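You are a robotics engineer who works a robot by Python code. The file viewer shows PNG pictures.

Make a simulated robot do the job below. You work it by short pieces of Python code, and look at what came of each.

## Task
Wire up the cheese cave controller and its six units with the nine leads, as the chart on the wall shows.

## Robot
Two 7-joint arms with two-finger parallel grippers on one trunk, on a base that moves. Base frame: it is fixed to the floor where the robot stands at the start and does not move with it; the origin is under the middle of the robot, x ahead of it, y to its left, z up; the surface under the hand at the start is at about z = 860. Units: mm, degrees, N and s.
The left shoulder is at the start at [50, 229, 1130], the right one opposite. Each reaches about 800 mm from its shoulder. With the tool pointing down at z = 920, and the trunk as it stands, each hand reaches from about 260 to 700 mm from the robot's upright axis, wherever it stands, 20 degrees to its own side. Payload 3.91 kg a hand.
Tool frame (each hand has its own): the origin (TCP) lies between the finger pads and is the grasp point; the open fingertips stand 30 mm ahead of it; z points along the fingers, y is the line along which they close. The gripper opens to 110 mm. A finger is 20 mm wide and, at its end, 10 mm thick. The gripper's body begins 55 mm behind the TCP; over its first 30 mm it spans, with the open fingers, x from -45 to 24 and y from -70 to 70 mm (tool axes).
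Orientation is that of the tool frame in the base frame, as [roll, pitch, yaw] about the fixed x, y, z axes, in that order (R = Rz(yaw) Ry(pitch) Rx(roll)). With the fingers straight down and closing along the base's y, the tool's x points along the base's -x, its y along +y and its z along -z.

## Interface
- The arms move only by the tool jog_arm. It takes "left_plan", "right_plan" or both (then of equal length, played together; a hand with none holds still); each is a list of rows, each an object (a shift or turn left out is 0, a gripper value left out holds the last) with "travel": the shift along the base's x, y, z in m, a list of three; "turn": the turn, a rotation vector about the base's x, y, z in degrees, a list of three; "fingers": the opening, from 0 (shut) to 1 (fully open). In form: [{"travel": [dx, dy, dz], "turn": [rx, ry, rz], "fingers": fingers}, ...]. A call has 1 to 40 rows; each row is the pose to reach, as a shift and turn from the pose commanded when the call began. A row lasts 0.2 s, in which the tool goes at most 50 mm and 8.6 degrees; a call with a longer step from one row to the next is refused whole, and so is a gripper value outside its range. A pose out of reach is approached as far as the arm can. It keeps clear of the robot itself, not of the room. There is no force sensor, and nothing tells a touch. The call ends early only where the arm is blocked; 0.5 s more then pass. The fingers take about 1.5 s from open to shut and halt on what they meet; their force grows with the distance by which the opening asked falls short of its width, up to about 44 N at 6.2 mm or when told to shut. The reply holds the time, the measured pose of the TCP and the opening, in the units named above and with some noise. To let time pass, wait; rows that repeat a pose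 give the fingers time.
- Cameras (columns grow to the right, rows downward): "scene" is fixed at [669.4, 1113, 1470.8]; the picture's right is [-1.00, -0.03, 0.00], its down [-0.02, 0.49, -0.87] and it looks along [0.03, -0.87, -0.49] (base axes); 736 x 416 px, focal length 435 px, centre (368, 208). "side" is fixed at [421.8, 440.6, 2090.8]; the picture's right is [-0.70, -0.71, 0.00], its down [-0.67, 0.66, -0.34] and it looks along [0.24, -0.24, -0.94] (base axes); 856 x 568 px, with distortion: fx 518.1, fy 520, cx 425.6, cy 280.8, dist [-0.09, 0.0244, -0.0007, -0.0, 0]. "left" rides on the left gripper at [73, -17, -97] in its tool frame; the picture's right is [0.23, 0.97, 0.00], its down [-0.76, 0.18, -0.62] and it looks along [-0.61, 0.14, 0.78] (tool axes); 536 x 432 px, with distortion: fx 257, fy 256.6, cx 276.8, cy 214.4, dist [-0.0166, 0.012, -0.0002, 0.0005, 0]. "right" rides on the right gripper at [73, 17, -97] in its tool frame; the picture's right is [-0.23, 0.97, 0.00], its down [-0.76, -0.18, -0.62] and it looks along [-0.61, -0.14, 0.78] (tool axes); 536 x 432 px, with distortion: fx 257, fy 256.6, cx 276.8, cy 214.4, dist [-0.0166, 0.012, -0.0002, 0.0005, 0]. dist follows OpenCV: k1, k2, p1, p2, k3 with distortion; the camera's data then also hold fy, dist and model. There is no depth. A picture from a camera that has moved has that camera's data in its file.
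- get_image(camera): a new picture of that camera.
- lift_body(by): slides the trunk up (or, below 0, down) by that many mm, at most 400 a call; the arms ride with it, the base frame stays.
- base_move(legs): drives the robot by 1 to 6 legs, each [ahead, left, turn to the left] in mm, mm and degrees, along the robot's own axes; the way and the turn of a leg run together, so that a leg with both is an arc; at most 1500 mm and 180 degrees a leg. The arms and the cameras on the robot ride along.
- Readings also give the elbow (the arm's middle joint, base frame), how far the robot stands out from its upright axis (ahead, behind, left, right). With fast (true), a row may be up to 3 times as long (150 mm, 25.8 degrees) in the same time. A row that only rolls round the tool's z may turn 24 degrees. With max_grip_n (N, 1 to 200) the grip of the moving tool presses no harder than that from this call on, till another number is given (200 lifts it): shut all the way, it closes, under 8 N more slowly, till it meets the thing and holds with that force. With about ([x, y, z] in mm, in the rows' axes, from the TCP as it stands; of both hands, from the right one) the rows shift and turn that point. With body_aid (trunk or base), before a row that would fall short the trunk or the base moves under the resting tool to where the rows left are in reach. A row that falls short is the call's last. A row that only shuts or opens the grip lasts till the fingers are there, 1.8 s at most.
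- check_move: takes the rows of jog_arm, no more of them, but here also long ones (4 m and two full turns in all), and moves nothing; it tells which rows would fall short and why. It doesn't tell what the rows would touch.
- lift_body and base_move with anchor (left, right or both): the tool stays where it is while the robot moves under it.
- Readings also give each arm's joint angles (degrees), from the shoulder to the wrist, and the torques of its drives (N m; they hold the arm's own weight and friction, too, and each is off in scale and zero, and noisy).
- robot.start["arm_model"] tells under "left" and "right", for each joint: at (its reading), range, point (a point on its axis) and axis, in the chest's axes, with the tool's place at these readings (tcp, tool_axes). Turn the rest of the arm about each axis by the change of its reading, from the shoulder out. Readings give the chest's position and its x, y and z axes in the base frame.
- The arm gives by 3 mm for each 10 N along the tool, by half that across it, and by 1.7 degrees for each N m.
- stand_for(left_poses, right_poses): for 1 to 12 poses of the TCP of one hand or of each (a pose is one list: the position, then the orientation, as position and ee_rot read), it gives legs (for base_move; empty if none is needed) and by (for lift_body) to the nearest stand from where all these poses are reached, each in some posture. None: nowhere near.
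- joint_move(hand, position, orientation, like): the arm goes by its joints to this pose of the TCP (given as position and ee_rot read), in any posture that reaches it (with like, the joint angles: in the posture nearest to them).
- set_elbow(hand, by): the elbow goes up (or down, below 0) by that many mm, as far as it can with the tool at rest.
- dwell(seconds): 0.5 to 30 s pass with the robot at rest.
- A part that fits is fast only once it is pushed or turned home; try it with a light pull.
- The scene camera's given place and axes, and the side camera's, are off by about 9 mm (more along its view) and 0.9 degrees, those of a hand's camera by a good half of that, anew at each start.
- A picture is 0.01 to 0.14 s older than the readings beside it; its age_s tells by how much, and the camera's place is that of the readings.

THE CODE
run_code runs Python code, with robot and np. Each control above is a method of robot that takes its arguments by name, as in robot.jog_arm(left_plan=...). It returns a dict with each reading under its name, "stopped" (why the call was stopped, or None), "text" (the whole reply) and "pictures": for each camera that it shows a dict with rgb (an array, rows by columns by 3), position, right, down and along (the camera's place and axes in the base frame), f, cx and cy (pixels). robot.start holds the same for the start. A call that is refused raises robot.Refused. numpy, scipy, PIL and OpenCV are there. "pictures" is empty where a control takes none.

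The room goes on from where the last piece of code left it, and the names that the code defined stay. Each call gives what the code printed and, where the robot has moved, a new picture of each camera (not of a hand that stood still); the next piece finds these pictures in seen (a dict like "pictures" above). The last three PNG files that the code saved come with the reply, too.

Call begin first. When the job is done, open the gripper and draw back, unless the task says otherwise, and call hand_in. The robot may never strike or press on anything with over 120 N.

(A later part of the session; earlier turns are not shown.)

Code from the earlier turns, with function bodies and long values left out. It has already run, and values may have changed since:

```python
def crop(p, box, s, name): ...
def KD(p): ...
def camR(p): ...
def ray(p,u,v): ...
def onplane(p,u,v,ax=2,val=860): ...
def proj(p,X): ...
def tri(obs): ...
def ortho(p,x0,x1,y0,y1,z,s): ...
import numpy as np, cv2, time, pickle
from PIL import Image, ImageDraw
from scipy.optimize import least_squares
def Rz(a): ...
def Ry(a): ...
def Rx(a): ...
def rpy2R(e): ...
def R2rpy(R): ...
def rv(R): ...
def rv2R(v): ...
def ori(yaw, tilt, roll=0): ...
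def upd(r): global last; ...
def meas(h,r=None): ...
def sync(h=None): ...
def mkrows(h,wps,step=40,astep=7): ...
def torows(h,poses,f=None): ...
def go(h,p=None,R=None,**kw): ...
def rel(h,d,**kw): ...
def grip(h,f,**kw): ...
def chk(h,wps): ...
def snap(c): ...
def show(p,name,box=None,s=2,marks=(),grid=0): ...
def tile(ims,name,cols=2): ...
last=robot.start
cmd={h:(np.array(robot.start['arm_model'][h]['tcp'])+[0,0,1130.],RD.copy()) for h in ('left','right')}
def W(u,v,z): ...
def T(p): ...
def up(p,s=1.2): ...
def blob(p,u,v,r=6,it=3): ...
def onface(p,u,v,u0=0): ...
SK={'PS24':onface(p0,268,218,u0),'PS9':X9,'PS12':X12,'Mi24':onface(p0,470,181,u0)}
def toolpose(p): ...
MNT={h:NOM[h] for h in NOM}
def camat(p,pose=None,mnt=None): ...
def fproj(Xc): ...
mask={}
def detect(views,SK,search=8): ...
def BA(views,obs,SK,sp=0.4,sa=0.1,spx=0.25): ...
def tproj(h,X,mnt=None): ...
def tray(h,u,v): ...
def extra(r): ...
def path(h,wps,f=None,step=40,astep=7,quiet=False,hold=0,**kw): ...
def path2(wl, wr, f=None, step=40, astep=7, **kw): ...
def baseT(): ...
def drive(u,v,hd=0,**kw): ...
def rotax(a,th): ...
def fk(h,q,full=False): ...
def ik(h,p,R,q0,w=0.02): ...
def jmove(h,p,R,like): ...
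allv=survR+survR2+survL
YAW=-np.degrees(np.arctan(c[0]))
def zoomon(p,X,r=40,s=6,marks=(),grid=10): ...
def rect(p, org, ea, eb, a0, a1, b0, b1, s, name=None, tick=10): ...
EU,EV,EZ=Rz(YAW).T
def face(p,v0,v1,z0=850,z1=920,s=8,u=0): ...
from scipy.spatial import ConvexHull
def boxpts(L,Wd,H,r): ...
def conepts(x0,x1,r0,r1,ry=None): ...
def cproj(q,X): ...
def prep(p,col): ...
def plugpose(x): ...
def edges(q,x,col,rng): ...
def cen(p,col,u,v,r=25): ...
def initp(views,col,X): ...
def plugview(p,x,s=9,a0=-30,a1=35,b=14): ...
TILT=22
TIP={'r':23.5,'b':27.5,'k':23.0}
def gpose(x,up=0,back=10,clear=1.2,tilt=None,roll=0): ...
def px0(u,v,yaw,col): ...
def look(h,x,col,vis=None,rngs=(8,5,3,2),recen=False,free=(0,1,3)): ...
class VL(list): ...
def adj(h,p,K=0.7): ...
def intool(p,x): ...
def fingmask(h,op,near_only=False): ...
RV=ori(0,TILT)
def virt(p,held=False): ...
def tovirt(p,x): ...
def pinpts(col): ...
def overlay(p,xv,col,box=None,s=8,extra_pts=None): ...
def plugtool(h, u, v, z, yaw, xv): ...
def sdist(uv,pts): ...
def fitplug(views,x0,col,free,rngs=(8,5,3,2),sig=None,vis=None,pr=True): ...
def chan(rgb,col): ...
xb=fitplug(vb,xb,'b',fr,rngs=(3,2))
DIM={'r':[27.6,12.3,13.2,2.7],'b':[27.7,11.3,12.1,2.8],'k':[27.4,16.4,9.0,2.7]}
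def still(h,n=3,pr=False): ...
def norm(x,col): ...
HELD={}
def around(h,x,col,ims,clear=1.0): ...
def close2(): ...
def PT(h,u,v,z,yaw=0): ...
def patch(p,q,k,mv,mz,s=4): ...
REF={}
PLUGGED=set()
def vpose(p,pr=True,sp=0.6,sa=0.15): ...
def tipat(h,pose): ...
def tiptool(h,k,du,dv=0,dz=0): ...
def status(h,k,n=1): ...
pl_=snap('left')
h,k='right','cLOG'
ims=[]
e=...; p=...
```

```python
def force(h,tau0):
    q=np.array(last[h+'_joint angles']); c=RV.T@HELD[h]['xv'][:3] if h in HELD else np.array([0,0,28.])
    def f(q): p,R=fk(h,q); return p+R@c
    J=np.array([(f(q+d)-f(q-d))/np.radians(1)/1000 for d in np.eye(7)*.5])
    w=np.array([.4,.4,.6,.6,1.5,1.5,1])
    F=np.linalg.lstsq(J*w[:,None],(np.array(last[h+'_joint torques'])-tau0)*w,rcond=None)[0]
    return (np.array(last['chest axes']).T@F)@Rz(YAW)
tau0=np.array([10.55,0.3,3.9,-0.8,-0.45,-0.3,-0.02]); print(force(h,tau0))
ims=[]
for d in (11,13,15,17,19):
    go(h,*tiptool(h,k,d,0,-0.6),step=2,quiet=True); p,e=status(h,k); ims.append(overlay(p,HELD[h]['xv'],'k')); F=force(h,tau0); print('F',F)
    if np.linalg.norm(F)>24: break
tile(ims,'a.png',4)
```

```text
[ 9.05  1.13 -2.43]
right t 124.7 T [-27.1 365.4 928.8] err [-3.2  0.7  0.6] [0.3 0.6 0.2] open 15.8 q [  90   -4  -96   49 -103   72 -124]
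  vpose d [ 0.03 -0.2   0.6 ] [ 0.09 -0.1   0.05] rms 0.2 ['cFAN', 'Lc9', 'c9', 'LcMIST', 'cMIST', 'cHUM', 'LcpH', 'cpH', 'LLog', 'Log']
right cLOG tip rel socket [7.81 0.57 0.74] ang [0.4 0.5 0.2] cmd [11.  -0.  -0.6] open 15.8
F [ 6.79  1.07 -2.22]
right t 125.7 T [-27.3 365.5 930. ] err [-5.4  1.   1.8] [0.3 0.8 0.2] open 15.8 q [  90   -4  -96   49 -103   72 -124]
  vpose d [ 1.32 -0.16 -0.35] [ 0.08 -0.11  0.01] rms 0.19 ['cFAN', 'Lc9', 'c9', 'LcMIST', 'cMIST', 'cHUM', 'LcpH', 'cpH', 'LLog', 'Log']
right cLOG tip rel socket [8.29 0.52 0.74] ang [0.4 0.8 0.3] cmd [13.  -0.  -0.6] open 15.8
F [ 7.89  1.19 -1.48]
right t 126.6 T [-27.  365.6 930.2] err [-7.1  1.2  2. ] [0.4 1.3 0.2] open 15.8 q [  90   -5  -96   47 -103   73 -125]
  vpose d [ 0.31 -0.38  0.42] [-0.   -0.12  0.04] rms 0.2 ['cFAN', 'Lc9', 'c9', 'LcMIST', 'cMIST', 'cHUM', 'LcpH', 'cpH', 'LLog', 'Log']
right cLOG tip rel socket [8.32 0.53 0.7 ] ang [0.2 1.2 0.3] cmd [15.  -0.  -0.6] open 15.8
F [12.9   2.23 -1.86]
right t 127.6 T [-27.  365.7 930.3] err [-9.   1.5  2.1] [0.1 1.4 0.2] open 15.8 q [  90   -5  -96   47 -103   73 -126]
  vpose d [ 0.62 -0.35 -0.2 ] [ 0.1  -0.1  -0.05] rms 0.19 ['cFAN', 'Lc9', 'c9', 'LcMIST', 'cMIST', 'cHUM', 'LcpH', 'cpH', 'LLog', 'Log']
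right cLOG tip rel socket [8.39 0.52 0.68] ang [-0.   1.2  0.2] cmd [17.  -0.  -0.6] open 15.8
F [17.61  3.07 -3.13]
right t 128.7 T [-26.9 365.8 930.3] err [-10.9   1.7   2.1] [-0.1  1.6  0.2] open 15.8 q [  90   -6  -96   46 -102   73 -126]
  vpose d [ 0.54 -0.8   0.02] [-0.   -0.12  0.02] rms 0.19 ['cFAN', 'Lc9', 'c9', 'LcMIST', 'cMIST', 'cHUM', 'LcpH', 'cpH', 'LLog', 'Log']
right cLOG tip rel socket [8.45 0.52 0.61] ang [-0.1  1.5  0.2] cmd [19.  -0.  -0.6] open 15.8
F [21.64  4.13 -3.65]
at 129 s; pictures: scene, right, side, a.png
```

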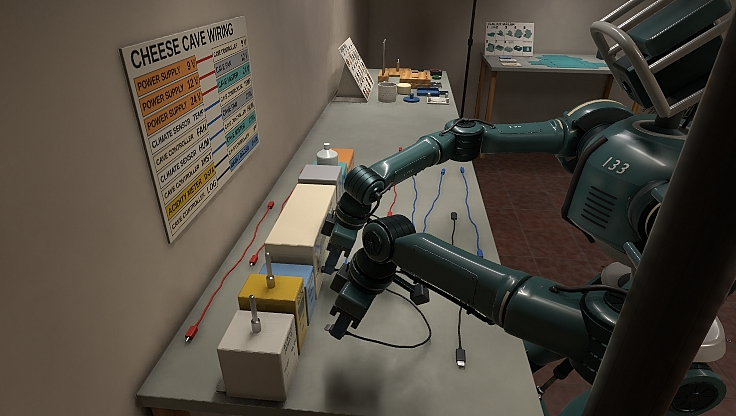

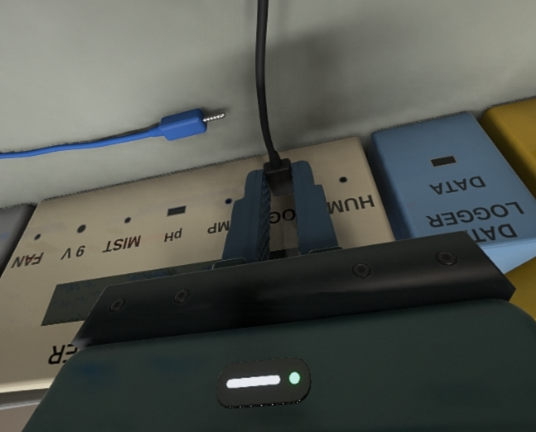

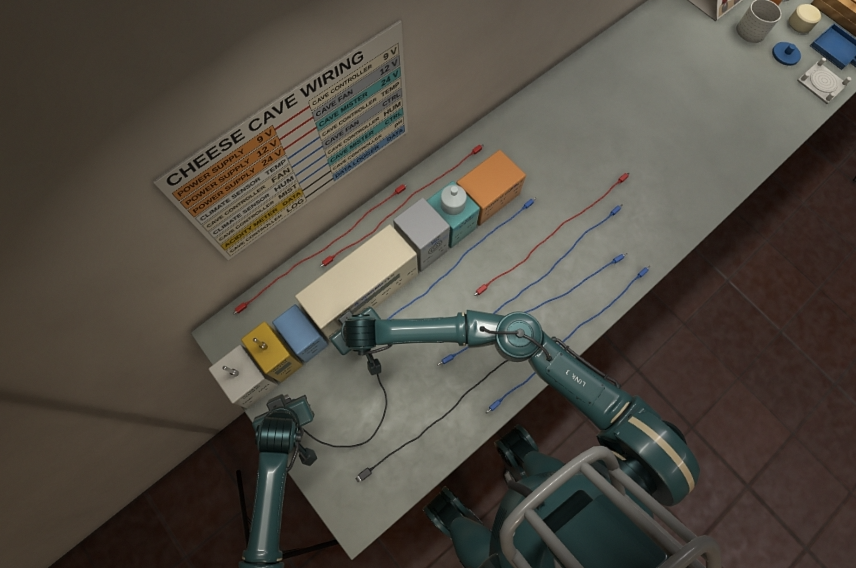

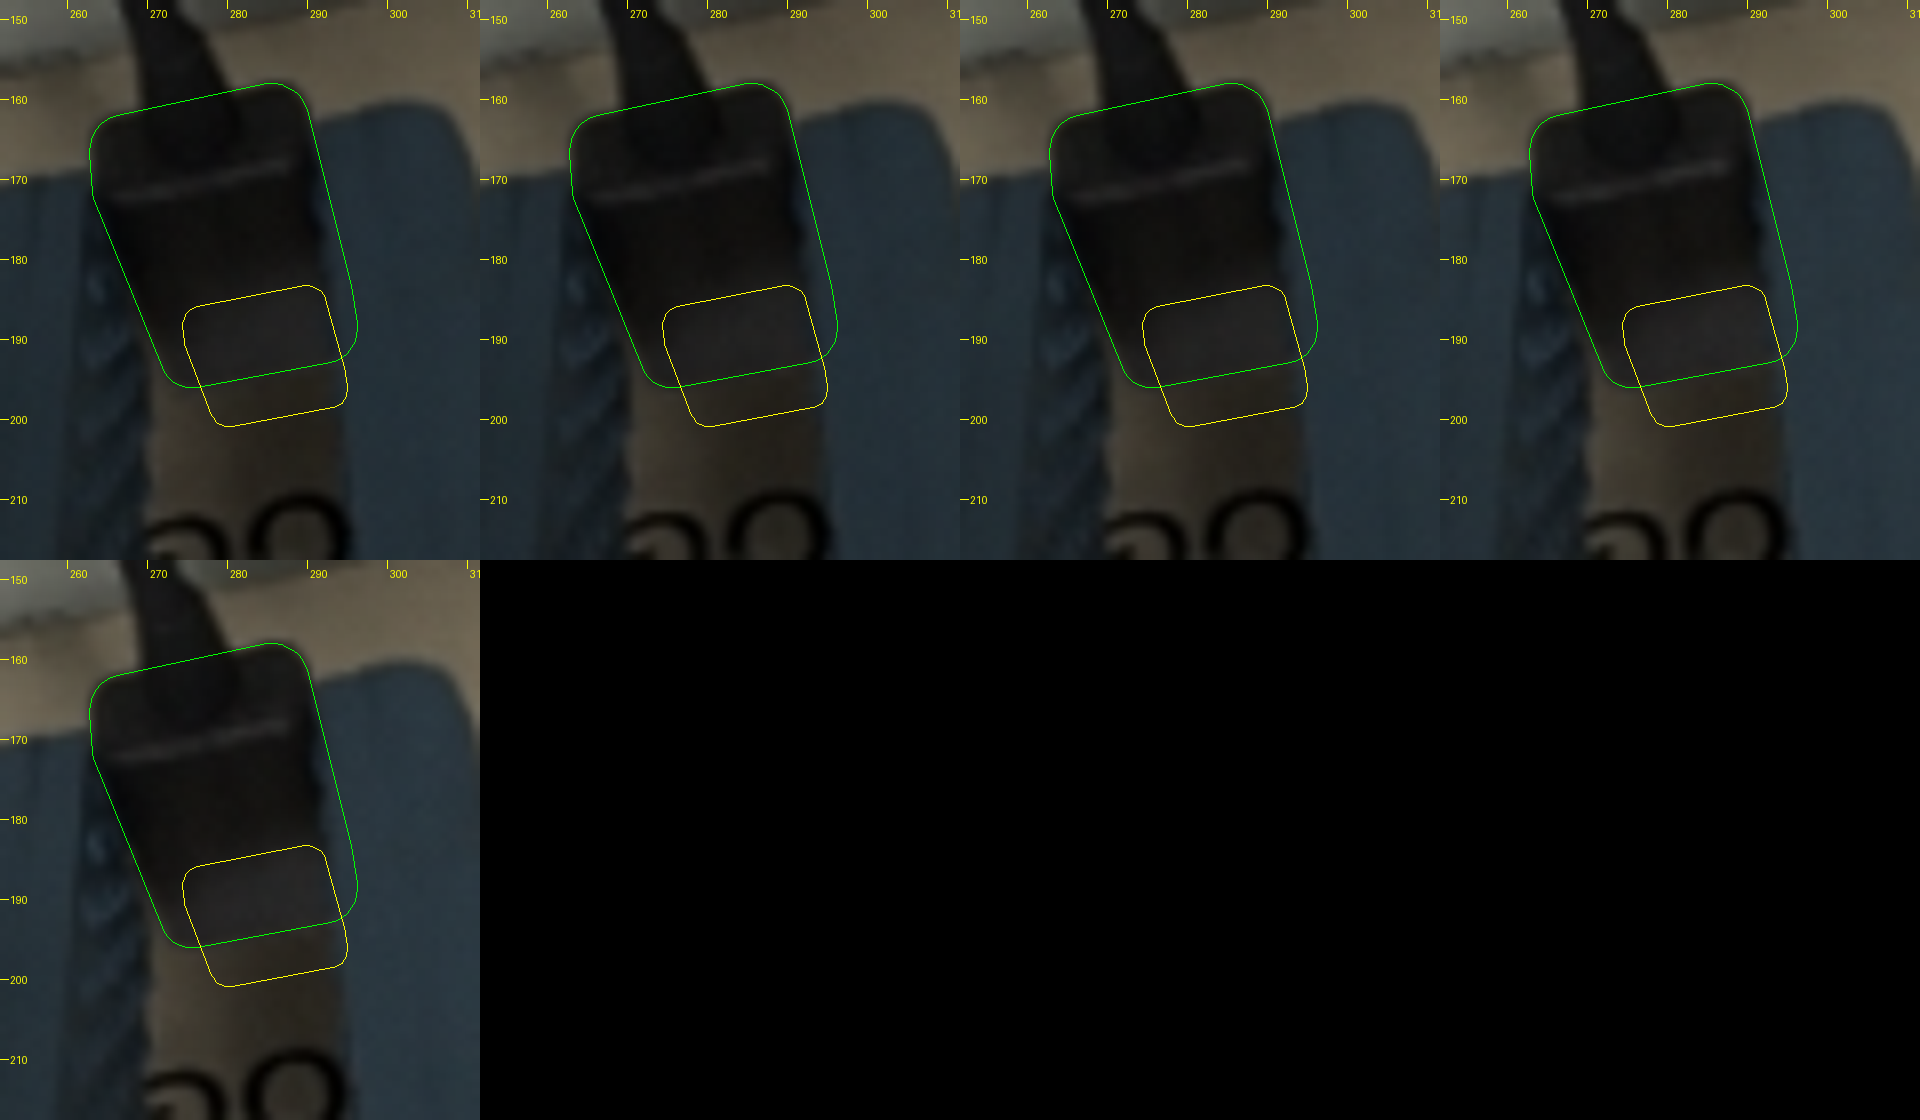

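```python
for d in (8.4,6.5,14,8.8):
    go(h,*tiptool(h,k,d,0.2,0.2),step=3,quiet=True); p,e=status(h,k); print('F',force(h,tau0))
grip(h,26); p=still(h,1); xvr=HELD[h]['xv']; a=overlay(p,xvr,'k'); del HELD[h]; PLUGGED.add(k)
rel(h,-EU*6+EZ*30,step=10); rel(h,-EU*20+EZ*25,step=15)
go(h,W(-90,300,960),ori(YAW+20,28)); p=still(h,1); vpose(p)
tile([a,zoomon(p,SK[k]-EU*12,40,7)],'a.png')
```

```text
vpose d [ 0.05  0.68 -0.03] [ 0.07 -0.09  0.05] rms 0.19 ['cFAN', 'Lc9', 'c9', 'LcMIST', 'cMIST', 'cHUM', 'LcpH', 'cpH', 'LLog', 'Log']
right cLOG tip rel socket [8.38 0.46 0.76] ang [0.3 0.  0.3] cmd [8.4 0.2 0.2] open 15.8
F [ 0.82  0.19 -0.43]
  vpose d [0.43 0.24 1.02] [ 0.1  -0.12  0.04] rms 0.18 ['cFAN', 'Lc9', 'c9', 'LcMIST', 'cMIST', 'cHUM', 'LcpH', 'cpH', 'LLog', 'Log']
right cLOG tip rel socket [8.37 0.45 0.78] ang [ 0.4 -0.4  0.4] cmd [6.5 0.2 0.2] open 15.8
F [-4.01 -0.6  -0.45]
right t 132.4 T [-26.4 365.2 929.1] err [-5.6  0.5  0.1] [-0.   0.7  0.2] open 15.8 q [  90   -4  -96   48 -103   72 -124]
  vpose d [ 0.36 -0.03  0.26] [ 0.11 -0.12  0.04] rms 0.19 ['cFAN', 'Lc9', 'c9', 'LcMIST', 'cMIST', 'cHUM', 'LcpH', 'cpH', 'LLog', 'Log']
right cLOG tip rel socket [8.4  0.49 0.7 ] ang [-0.   0.7  0.2] cmd [14.   0.2  0.2] open 15.8
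F [ 7.73  2.41 -0.89]
  vpose d [ 0.35 -0.5   0.52] [ 0.13 -0.11 -0.  ] rms 0.19 ['cFAN', 'Lc9', 'c9', 'LcMIST', 'cMIST', 'cHUM', 'LcpH', 'cpH', 'LLog', 'Log']
right cLOG tip rel socket [8.36 0.47 0.76] ang [ 0.2 -0.   0.3] cmd [8.8 0.2 0.2] open 15.8
F [ 0.65  0.52 -0.81]
right opening 25.6 None
right t 136.2 T [-31.5 365.3 958.9] err [ 0.5  0.1 -0.1] [0.1 0.1 0.2] open 25.6 q [  93   -2  -95   53 -103   75 -122]
right t 137.3 T [-52.4 364.1 985.5] err [-0.4 -0.9  1.5] [0.1 0.1 0. ] open 25.6 q [  96    0  -94   61 -102   78 -118]
right t 138.4 T [-90.8 299.8 959.8] err [-0.8 -0.1 -0.2] [0.2 0.  0.5] open 25.6 q [  94   22  -96   90 -108   67 -128]
  vpose d [-0.63  0.29  0.3 ] [ 0.07 -0.01  0.03] rms 0.07 ['FaC', 'LcFAN', 'cFAN', 'Lc9', 'c9', 'cMIST', 'cHUM', 'cTEMP', 'LLog', 'Log']
at 139 s; pictures: scene, right, side, a.png
```

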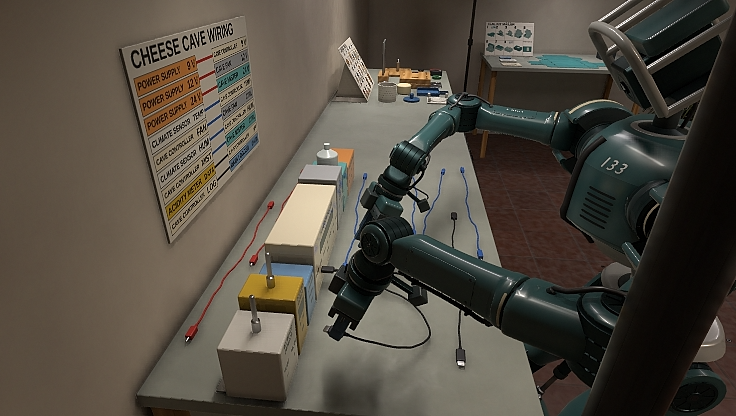

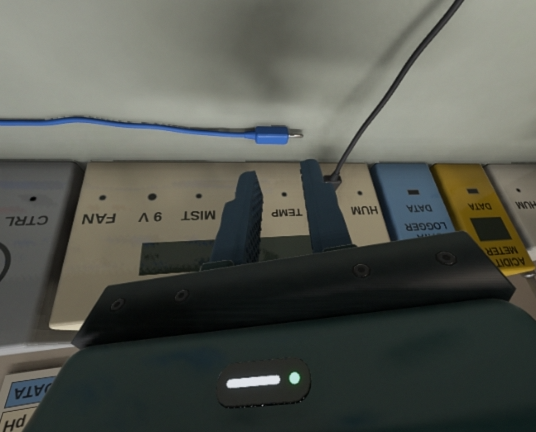

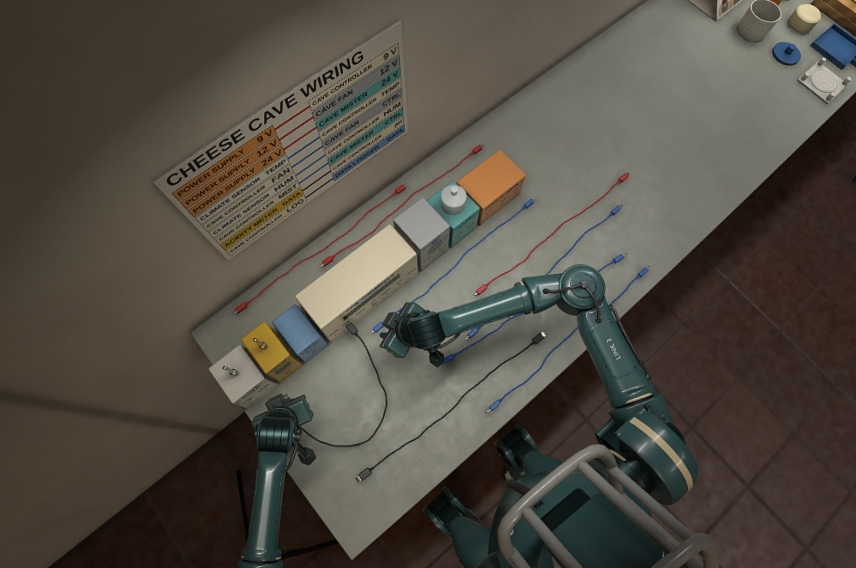

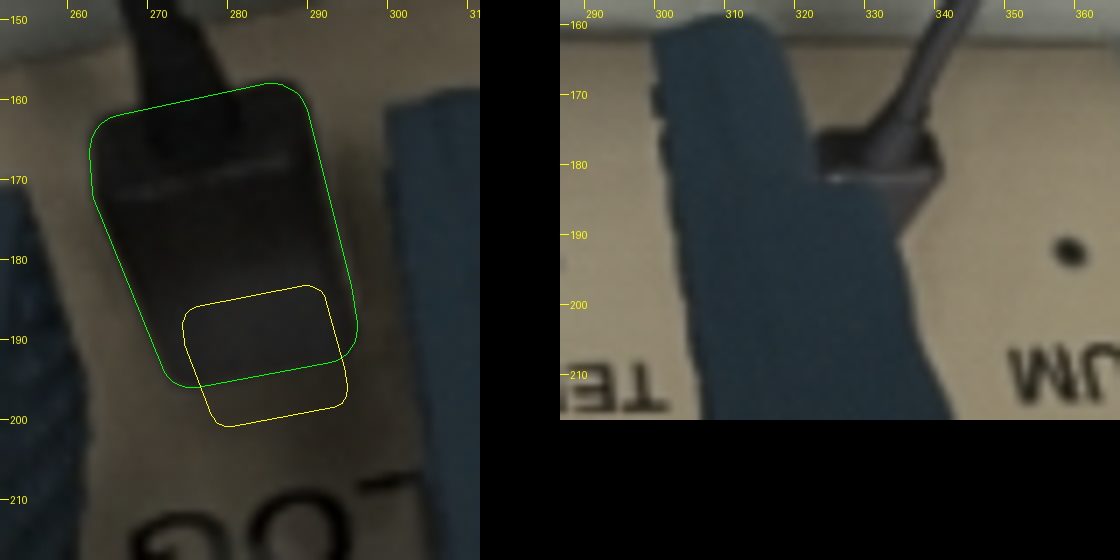

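```python
def seat(k,col,views,vis=None):
    x=np.r_[W(-13.7,T(SK[k])[1],SK[k][2]),YAW,0,0,DIM[col]]
    return fitplug(views,x,col,[0,1,2],rngs=(3,2),vis=vis,sig=[3,.5,.3,1,1,1,1,1,1,1])
go('right',W(-80,270,945),ori(YAW+20,28)); grip('right',110); p=still('right',1); vpose(p); ims=VL(); seat('cLOG','k',[p],ims)
go('right',W(-120,200,980),ori(YAW+10,25))
BIAS={'right':[0.5,0.7],'left':[0,0]}
HOME={'k':9.0,'r':9.5,'b':13.5}; LOG=[]
def st(h,k,n=1,tau0=None):
    p=still(h,n); ok=vpose(p,pr=False); X,Rp=tipat(h,p['pose']); e=T(X)-[0,*T(SK[k])[1:]]; Xc,_=tipat(h,cmd[h])
    print(' ',h,k,'cmd',(T(Xc)-[0,*T(SK[k])[1:]]).round(1),'tip',e.round(2),'ang',rv(Rz(-YAW)@Rp).round(1),'' if ok else 'NOVIS','F',force(h,tau0).round(0) if tau0 is not None else ''); return p,e
def align(h,k,ims):
    b=np.array(BIAS[h])
    go(h,*tiptool(h,k,-14,*b),step=12,quiet=True); p,e=st(h,k); adj(h,p,1); ims.append(overlay(p,HELD[h]['xv'],HELD[h]['col'],s=6))
    for i in range(4):
        go(h,*tiptool(h,k,-3,*b),step=6,quiet=True); p,e=st(h,k); adj(h,p,1)
        if np.hypot(*(e[1:]-b))<0.4: break
    ims.append(overlay(p,HELD[h]['xv'],HELD[h]['col'],s=6)); return np.array(last[h+'_joint torques'])
def push(h,k,tau0,ims):
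    b=np.array(BIAS[h]); col=HELD[h]['col']; H=HOME[col]; prev=-9
    for d in list(np.arange(2,H+13,3.)):
        go(h,*tiptool(h,k,d,b[0],b[1]-(0.5 if d>4 else 0)),step=2,quiet=True); p,e=st(h,k,1,tau0); F=force(h,tau0)
        if d==2: ims.append(overlay(p,HELD[h]['xv'],col,s=6))
        if d>=5 and e[0]<1.3: print('JAM at mouth'); break
        if F[0]>14 and e[0]-prev<0.4 and e[0]>H-2: break
        if F[0]>24: break
        prev=e[0]
    ims.append(overlay(p,HELD[h]['xv'],col,s=6))
    ok=e[0]>H-2
    if ok:
        e0=e.copy(); go(h,*tiptool(h,k,e0[0]-1.7,*e0[1:]),step=4,quiet=True); p,e=st(h,k,1,tau0); ok=abs(e[0]-e0[0])<0.5
        go(h,*tiptool(h,k,e0[0]+4,*e0[1:]),step=3,quiet=True); go(h,*tiptool(h,k,e0[0]+.4,*e0[1:]),step=3,quiet=True); p,e=st(h,k,1,tau0); LOG.append((h,k,col,e0))
    else: go(h,*tiptool(h,k,max(e[0],0)+.3,*e[1:]),step=3,quiet=True)
    print('SEATED' if ok else 'NOT SEATED',h,k,e); return ok
def release(h,k):
    col=HELD[h]['col']; grip(h,{'k':26,'r':22,'b':21}[col]); del HELD[h]; PLUGGED.add(k)
    path(h,[(cmd[h][0]-EU*6+EZ*30,None),(cmd[h][0]-EU*26+EZ*55,None)],step=12,quiet=True)
h,k='left','Log'
go(h,*tiptool(h,k,-25,0,15),step=20)
tau0=align(h,k,ims); tile(ims,'a.png',4)
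```

```text
right t 139.5 T [-80.  269.2 943.8] err [-0.1 -0.8 -1.2] [0.2 0.2 0.4] open 25.6 q [  92   26  -97   90 -108   64 -131]
right opening 110.2 None
  vpose d [0.08 0.68 0.78] [ 0.07 -0.12  0.06] rms 0.1 ['LFaC', 'FaC', 'cFAN', 'LcMIST', 'cMIST', 'LcLOG', 'LcpH', 'cpH', 'LcTEMP', 'cTEMP']
fit [-13.72 365.19 900.38] yaw 0.0 [0. 0.]  n [31] medres 0.05
right t 142.4 T [-119.   200.3  980.1] err [1.  0.2 0.1] [ 0.3 -0.2  0.3] open 110.2 q [  97   38  -96  103 -106   73 -122]
left t 144.3 T [-61.9 464.8 943. ] err [-2.2 -0.6 -0.5] [ 0.4  0.2 -0.3] open 15.8 q [  95   30 -101   86 -104   70 -121]
  left Log cmd [-14.  -0.  -0.] tip [-14.96   0.08  -0.27] ang [ 0.2  0.1 -0. ]  F 
  left Log cmd [-3. -0. -0.] tip [-2.23 -0.09  0.11] ang [-0.3  0.  -0. ]  F
at 147 s; pictures: scene, right, left, side, a.png
```

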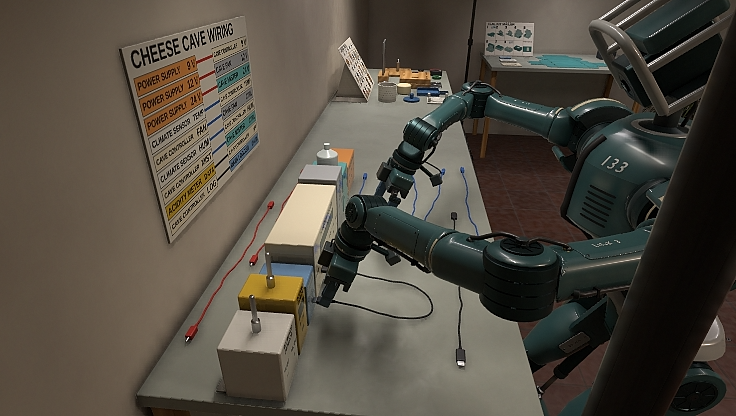

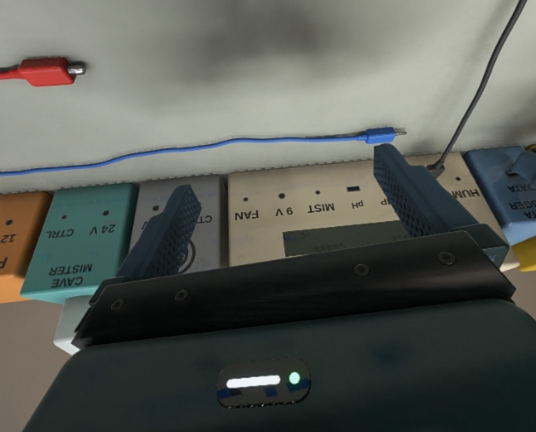

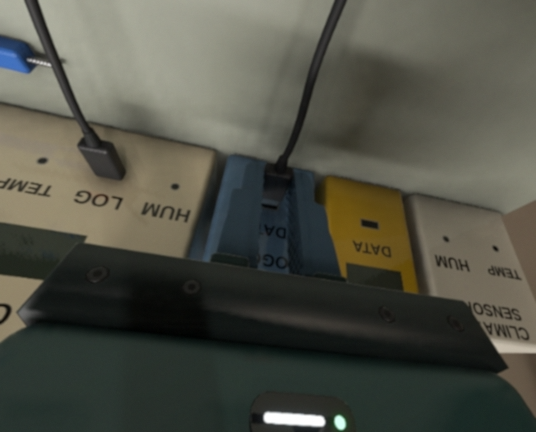

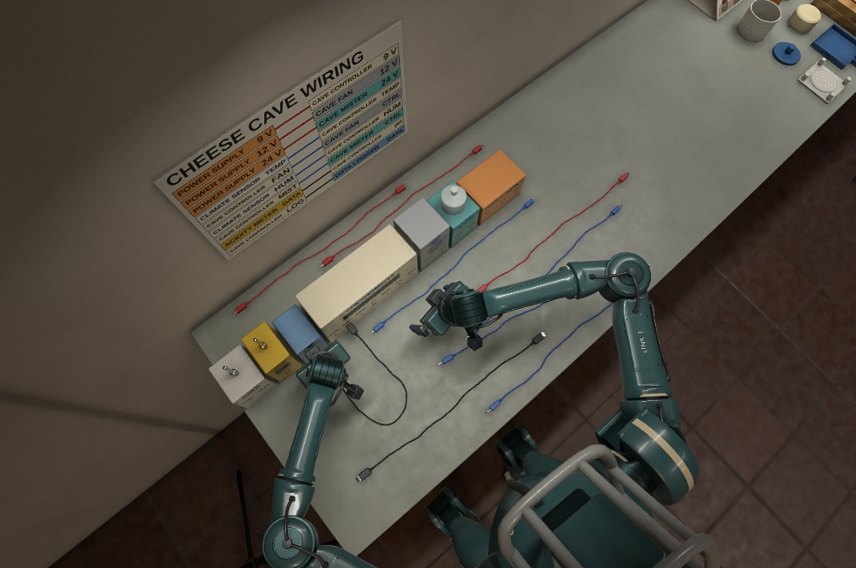

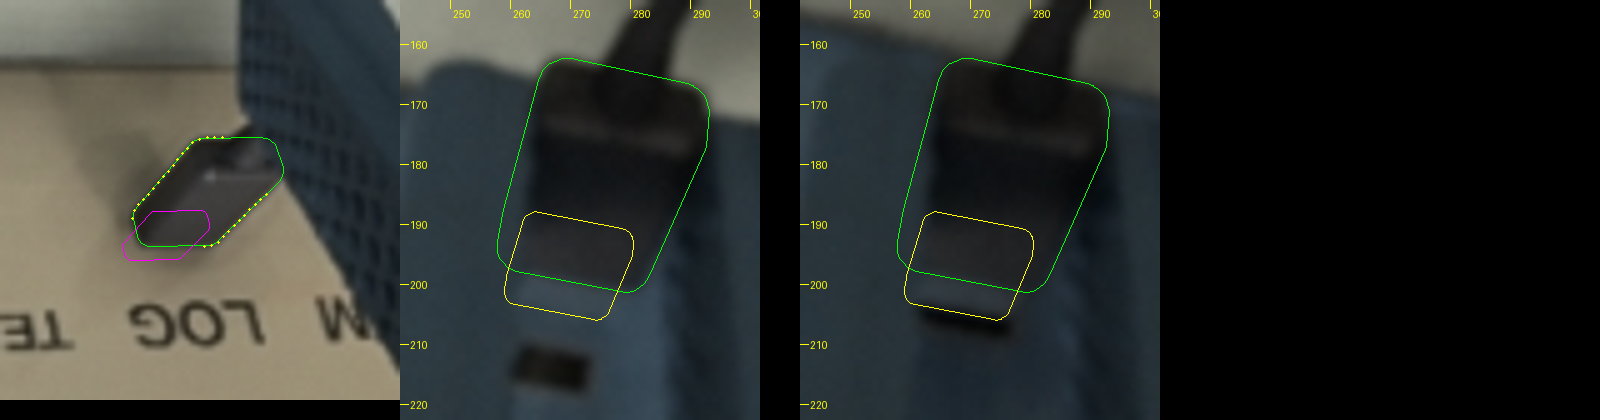

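```python
ims=[]; ok=push(h,k,tau0,ims); tile(ims,'a.png',4)
if ok: release(h,k)
```

```text
left Log cmd [ 2. -0. -0.] tip [ 0.68 -0.19  0.73] ang [ 0.2  0.1 -0.1]  F [ 3. -0. -2.]
left t 148.9 T [-33.4 465.8 928.8] err [-3.6  0.5  0.8] [0.5 0.4 0.2] open 15.8 q [  93   27 -101   76 -103   68 -126]
  left Log cmd [ 5.  -0.  -0.5] tip [2.29 0.22 0.75] ang [0.2 0.3 0. ]  F [ 6. -1. -2.]
left t 150.0 T [-32.3 465.  928.1] err [-5.5 -0.2  0.1] [0.5 0.6 0.2] open 15.8 q [  93   26 -101   75 -103   68 -126]
  left Log cmd [ 8.  -0.  -0.5] tip [3.5  0.17 0.75] ang [0.4 0.6 0.1]  F [10. -2. -2.]
left t 151.1 T [-27.9 465.5 928.7] err [-4.1  0.2  0.7] [0.5 0.7 0.3] open 15.8 q [  93   26 -101   74 -102   68 -127]
  left Log cmd [11.  -0.  -0.5] tip [7.79 0.24 0.74] ang [0.3 0.5 0.1]  F [ 9. -2. -2.]
left t 152.3 T [-27.4 465.5 928.8] err [-6.6  0.4  0.8] [0.5 0.9 0.2] open 15.8 q [  93   25 -101   73 -102   68 -128]
  left Log cmd [14.  -0.  -0.5] tip [8.1  0.22 0.71] ang [ 0.4  0.9 -0. ]  F [14. -2. -3.]
left t 153.3 T [-26.3 464.  927.5] err [-8.6 -0.9 -0.5] [0.8 1.3 0.3] open 15.8 q [  93   25 -100   73 -101   69 -128]
  left Log cmd [17.  -0.  -0.5] tip [8.16 0.19 0.67] ang [ 0.4  1.2 -0.1]  F [20. -3. -3.]
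  left Log cmd [6.5 0.2 0.7] tip [8.12 0.2  0.79] ang [ 0.1 -0.3 -0.2]  F [-2. -0.  0.]
left t 155.8 T [-26.2 464.2 929.7] err [-3.7 -1.3  0.5] [ 0.3  0.3 -0.1] open 15.8 q [  93   26 -100   74 -102   68 -127]
  left Log cmd [8.6 0.2 0.7] tip [8.13 0.2  0.77] ang [ 0.2  0.1 -0.1]  F [ 3. -0. -0.]
SEATED left Log [8.13 0.2  0.77]
left opening 25.5 None
at 159 s; pictures: scene, left, side, a.png
```

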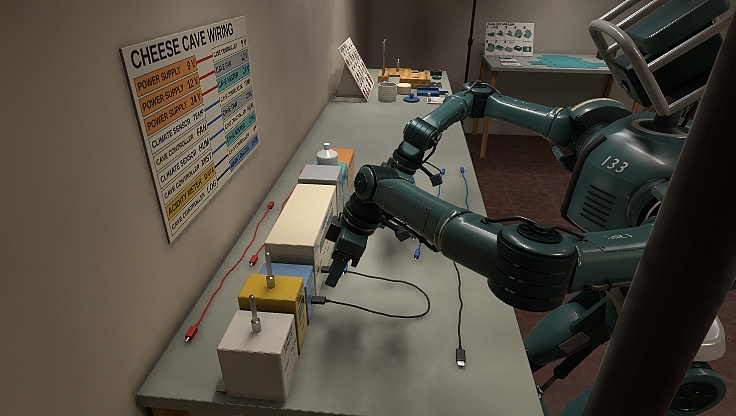

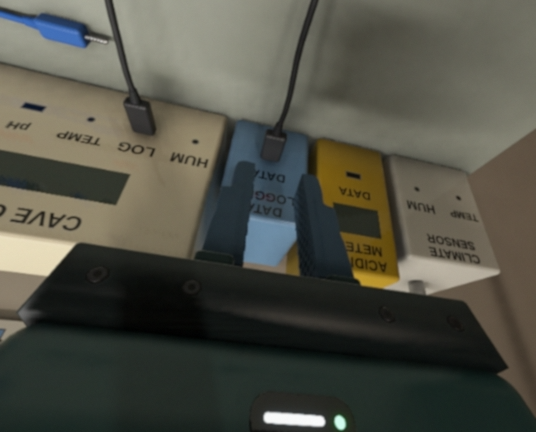

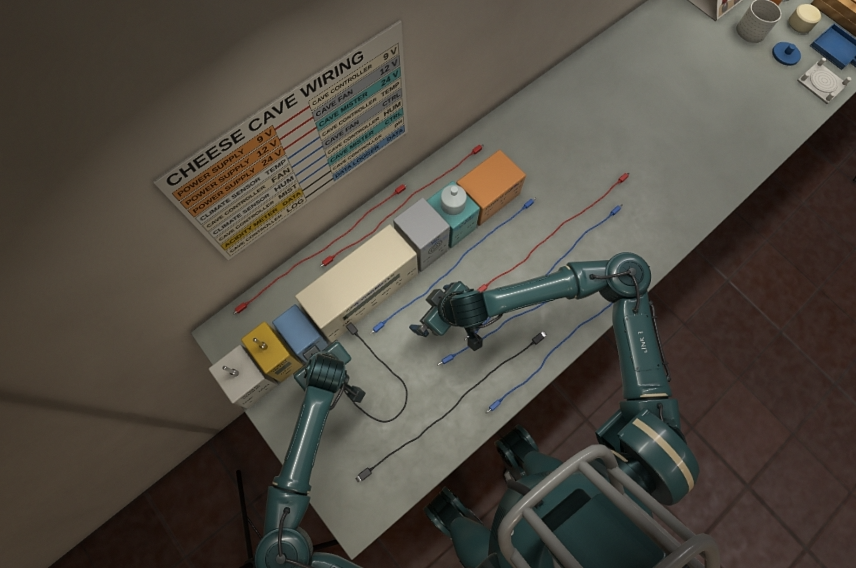

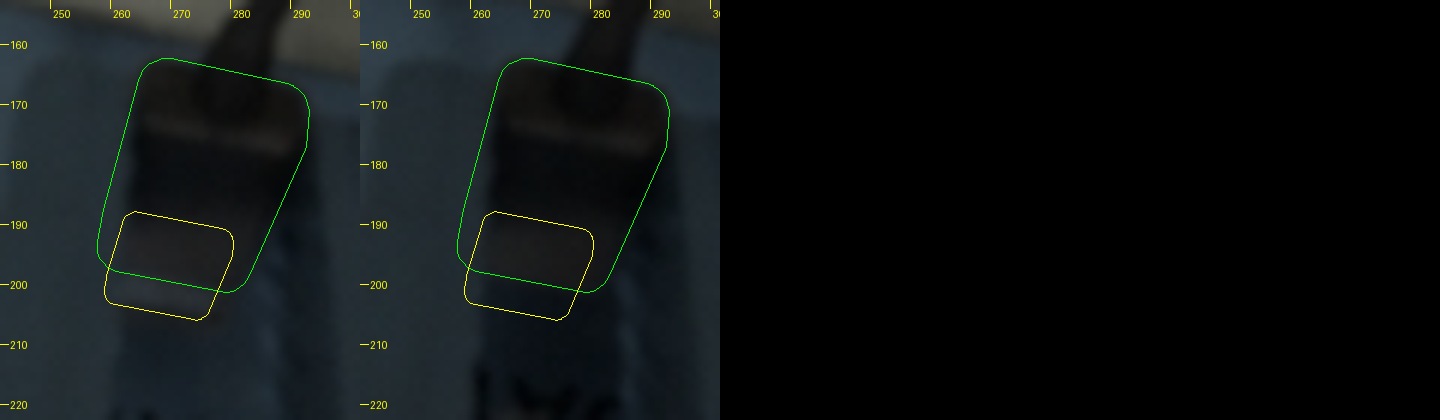

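```python
ZC={'r':866.4,'b':865.8,'k':864.85}; ZT=861.0; BIAS={'right':[0.4,0.0],'left':[0.2,0.0]}; HOME={'k':9.3,'r':9.7,'b':13.7}
def cpose(u,v,z,yaw=0,tilt=TILT):
    R=ori(YAW+yaw,tilt); return W(u,v,z)-R@[10,0,30],R
path('left',[(W(-130,520,1020),ori(YAW,TILT)),(W(-220,560,1030),None)])
grip('right',0)
go('right',*cpose(-45,290,920)); p=still('right',1); vpose(p); adj('right',p,1)
x=fitplug([p],norm(xb,'b'),'b',[0,1,3],rngs=(4,2)); u,v,_=T(x[:3])
path('right',[cpose(u+15,v-4,885),cpose(u+15,v-4,ZT+1.5)],step=10)
p=snap('right'); show(p,'a.png',(200,110,360,240),6)
go('right',*cpose(u-40,v-4,ZT+1.5),step=6)
path('right',[cpose(u-32,v-4,ZT+2),cpose(u-25,v-4,900),cpose(-90,v-30,930)],step=12)
p=still('right',1); vpose(p); ims=VL()
q=camat(p); x[:3]=onplane(q,*cen(p,'b',*proj(q,W(u-50,v,866))[0],25),2,ZC['b']); b1b=fitplug([p],x,'b',[0,1,3],vis=ims); tile(ims,'b.png')
```

```text
left t 160.9 T [-221.7  561.2 1029.7] err [-1.6  1.4 -0.3] [ 0.2 -0.4  0. ] open 25.5 q [ 108   62  -96  126  -97   84 -115]
right opening 0.0 None
right t 163.5 T [-47.7 290.5 951.6] err [-0.7  0.5  0. ] [0.1 0.3 0.1] open 0.0 q [  93   13  -96   71 -104   74 -119]
  vpose d [ 0.08 -0.35 -0.08] [ 0.07 -0.18  0.01] rms 0.15 ['LFa12', 'Fa12', 'LFaC', 'FaC', 'LcFAN', 'cFAN', 'Lc9', 'c9', 'cMIST', 'LcLOG', 'LcHUM', 'cHUM', 'cTEMP']
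fit [-42.06 311.21 865.8 ] yaw 90.4 [0. 0.]  n [62] medres 0.23
right t 166.0 T [-28.2 308.5 895.3] err [1.  1.2 1.2] [0.2 0.1 0.1] open 0.0 q [  87    7  -98   61 -107   68 -122]
right t 168.4 T [-82.8 306.5 894.3] err [ 1.2 -0.8  0.2] [ 0.1 -0.  -0.1] open 0.0 q [  88   13 -100   79 -110   71 -109]
right t 170.6 T [-90.9 281.  961.1] err [ 1.  -0.3 -0.5] [0.3 0.1 0.1] open 0.0 q [  95   19  -96   86 -105   77 -111]
  vpose d [-0.6  -0.1   1.02] [ 0.02 -0.13  0.02] rms 0.13 ['LFaC', 'FaC', 'LcFAN', 'cFAN', 'c9', 'LcLOG', 'LcHUM', 'cHUM', 'LcTEMP', 'cTEMP']
fit [-92.16 306.04 865.8 ] yaw 106.0 [0. 0.]  n [64] medres 0.28
at 171 s; pictures: scene, right, left, side, a.png, b.png
```

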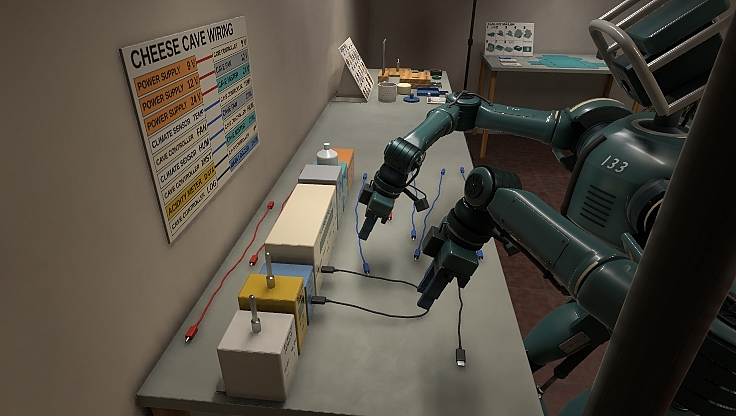

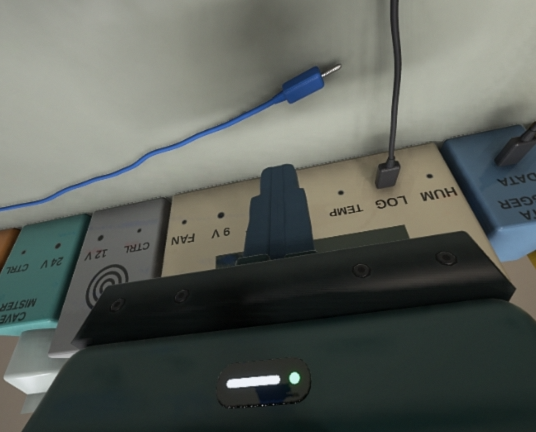

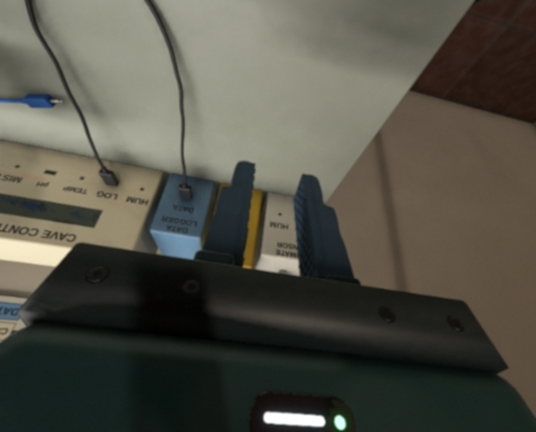

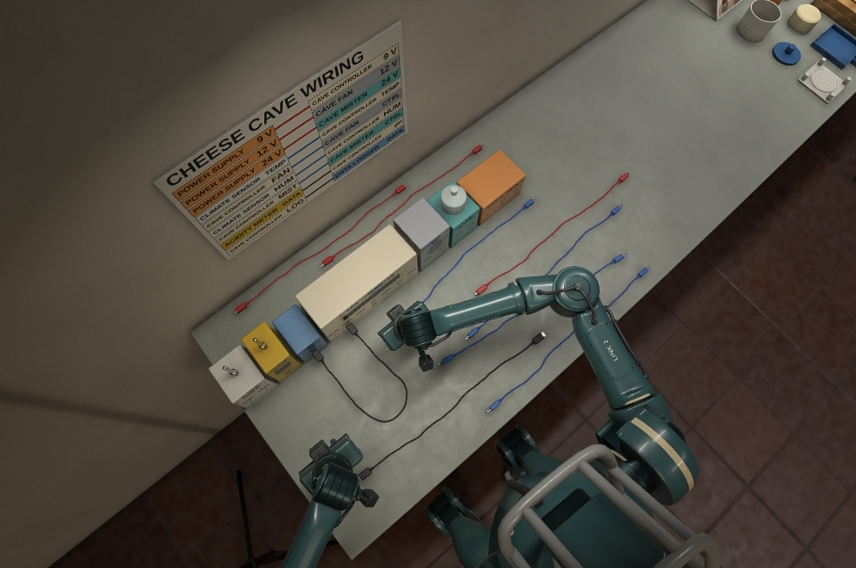

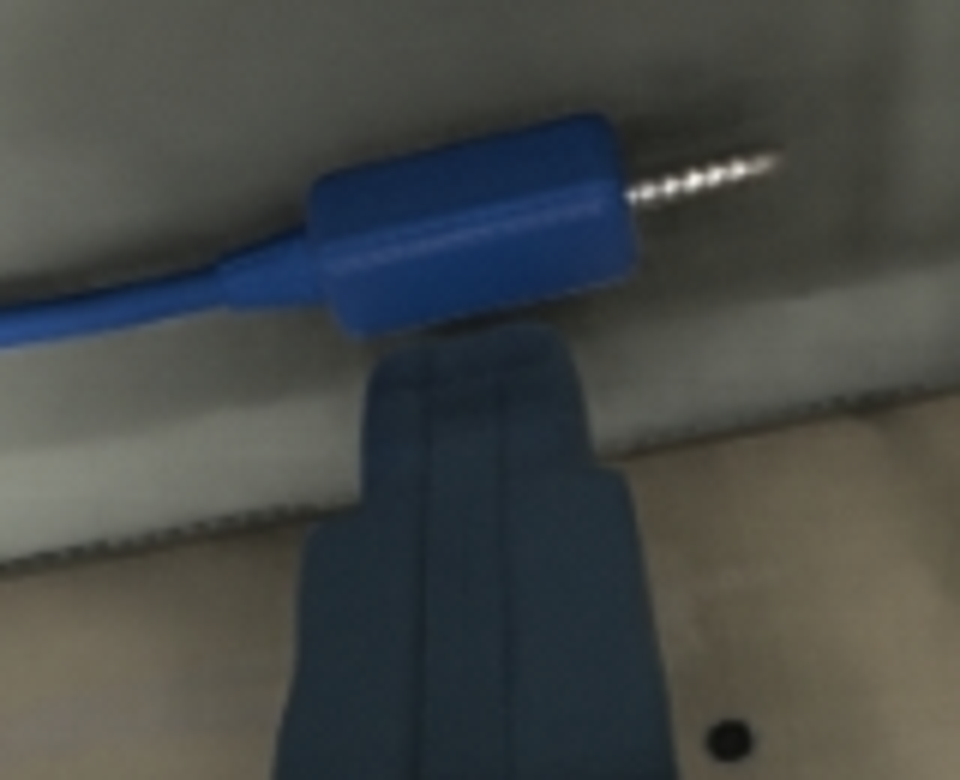

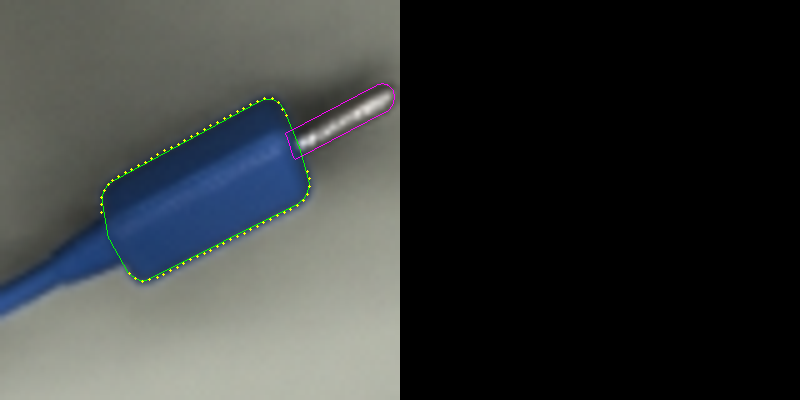

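```python
def hull(h):
    s=1 if h=='right' else -1; P_=[(x,y,z) for x in(-24,24) for y in(-60,60) for z in(-55,-80,-110)]+[(-45,y,z) for y in(-22,22) for z in(-58,-110)]
    P_+=[(82+a,s*16+b,-112+c) for a in(-22,22) for b in(-20,20) for c in(-22,22)]
    P_+=[(48*np.cos(a),48*np.sin(a),z) for a in np.arange(0,6.28,.52) for z in(-120,-160,-200,-235)]
    return np.array(P_,float)
def front(h,pose):
    t,R=pose; X=T(t+hull(h)@R.T); return round(X[X[:,2]<1015,0].max(),1)
go('right',W(-180,110,1000),ori(YAW,TILT))
drive(-650,50)
go('right',*cpose(-45,-190,925)); p=still('right',1); vpose(p); adj('right',p,1)
q=camat(p); x=px0(-40,-208,-90,'b'); x[:3]=onplane(q,*cen(p,'b',*proj(q,x[:3])[0],25),2,ZC['b']); ims=VL()
x=fitplug([p],x,'b',[0,1,3],vis=ims); u,v,_=T(x[:3]); tile(ims,'a.png')
print(front('left',gpose(b1b)),front('right',cpose(u+15,v+4,ZT+1.5)))
```

```text
right t 172.6 T [-177.8  110.3 1000. ] err [2.2 0.1 0. ] [ 0.4 -0.1  0.3] open 0.0 q [ 100   55  -94  117 -102   80 -117]
base [-649.46   41.67   -0.49] None chest z 1136.6
right t 177.2 T [ -47.8 -189.6  956.3] err [-0.8  0.4 -0.3] [-0.1 -0.2 -0.1] open 0.0 q [  93   41  -95   83 -103   71 -135]
  vpose d [ 0.13 -0.96  0.05] [-0.1  -0.04 -0.07] rms 0.1 ['LPS9', 'PS9', 'LPS12', 'PS12', 'MiC']
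fit [ -35.38 -201.08  865.8 ] yaw -89.4 [0. 0.]  n [58] medres 0.23
-13.7 -2.4
at 178 s; pictures: scene, right, left, side, a.png
```

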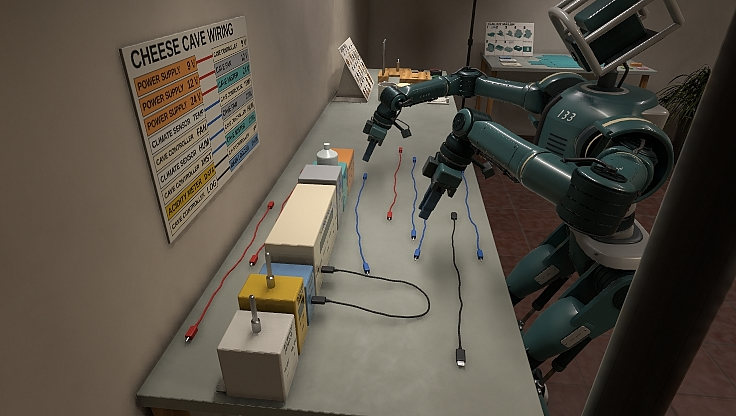

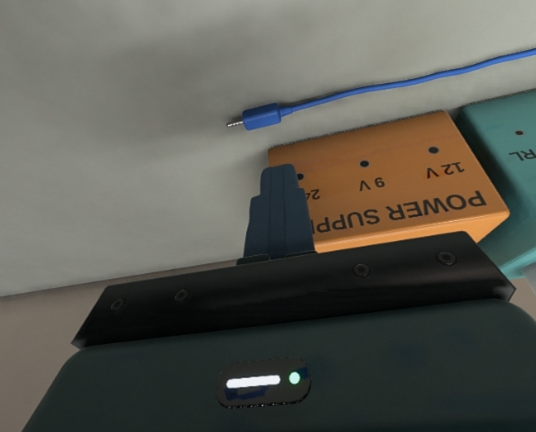

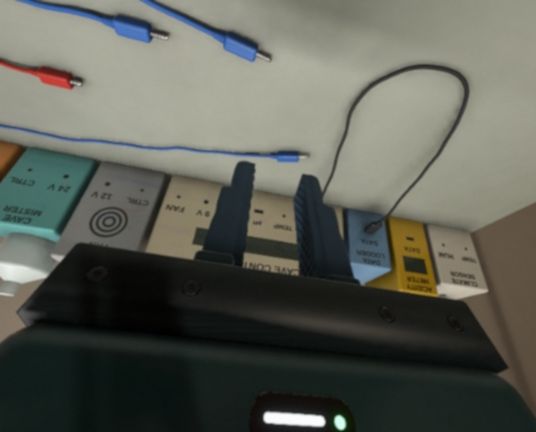

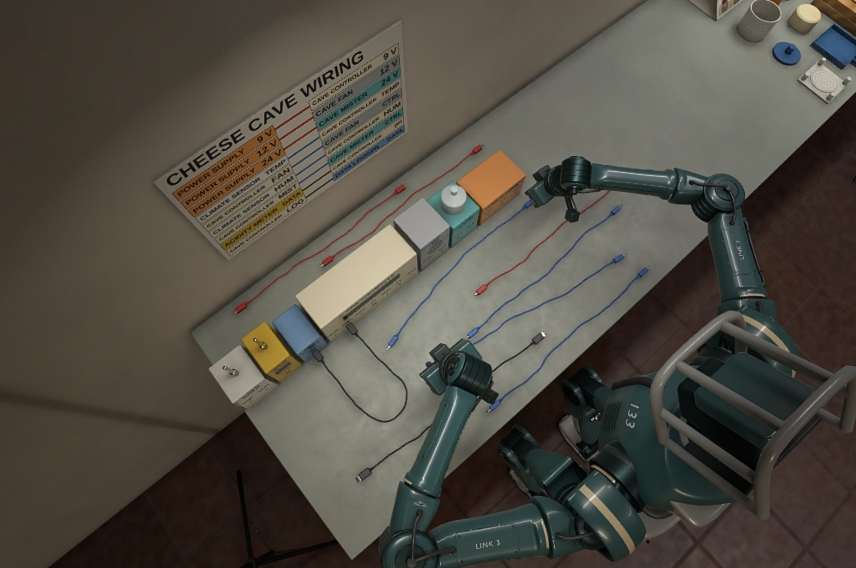

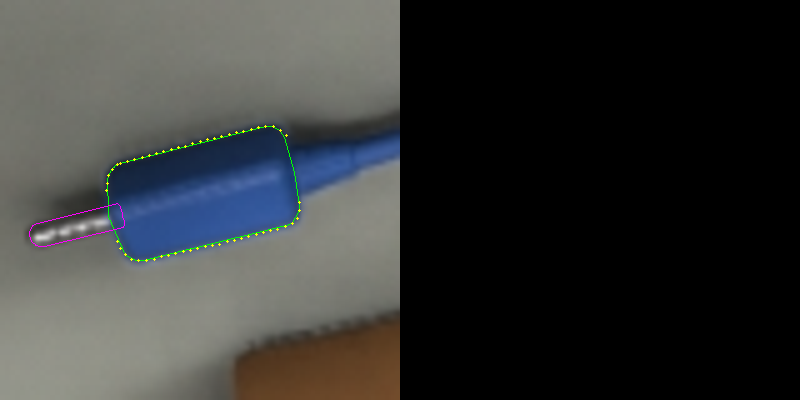

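```python
path('right',[cpose(-25,v+4,900,0,25),cpose(-23.5,v+4,878,0,25),cpose(-23.5,v+4,ZT+1.5,0,25)],step=8)
go('right',*cpose(-76,v+6,ZT+1.5,0,25),step=6)
path('right',[cpose(-68,v+6,ZT+2,0,25),cpose(-62,v+6,900,0,25),cpose(-90,v+30,930)],step=12)
def find(h,u,v,yaw,col,ims,r=25,n=1):
    p=still(h,n); q=camat(p); x=px0(u,v,yaw,col); x[:3]=onplane(q,*cen(p,col,*proj(q,x[:3])[0],r),2,ZC[col]); adj(h,p,1)
    return fitplug([p],x,col,[0,1,3],vis=ims)
ims=VL(); b1a=find('right',-88,v,-100,'b',ims)
upd(robot.jog_arm(left_plan=[{'fingers':28/110}],right_plan=[{'fingers':28/110}]))
print(front('right',gpose(b1a)))
tile(ims,'a.png')
```

```text
right t 180.0 T [ -27.3 -195.7  894.1] err [-0.1  1.4  0.2] [ 0.2  0.4 -0.1] open 0.0 q [  86   38  -96   77 -108   62 -136]
right t 182.1 T [ -77.6 -193.8  894.5] err [2.1 1.1 0.6] [ 0.3  0.3 -0.1] open 0.0 q [  89   46 -101   92 -111   62 -126]
right t 184.4 T [ -91.6 -170.3  961.7] err [0.4 0.8 0.1] [ 0.  -0.  -0.1] open 0.0 q [  95   44  -97   95 -104   73 -126]
fit [ -85.53 -193.77  865.8 ] yaw -105.6 [0. 0.]  n [59] medres 0.19
-7.4
at 186 s; pictures: scene, right, side, a.png
```

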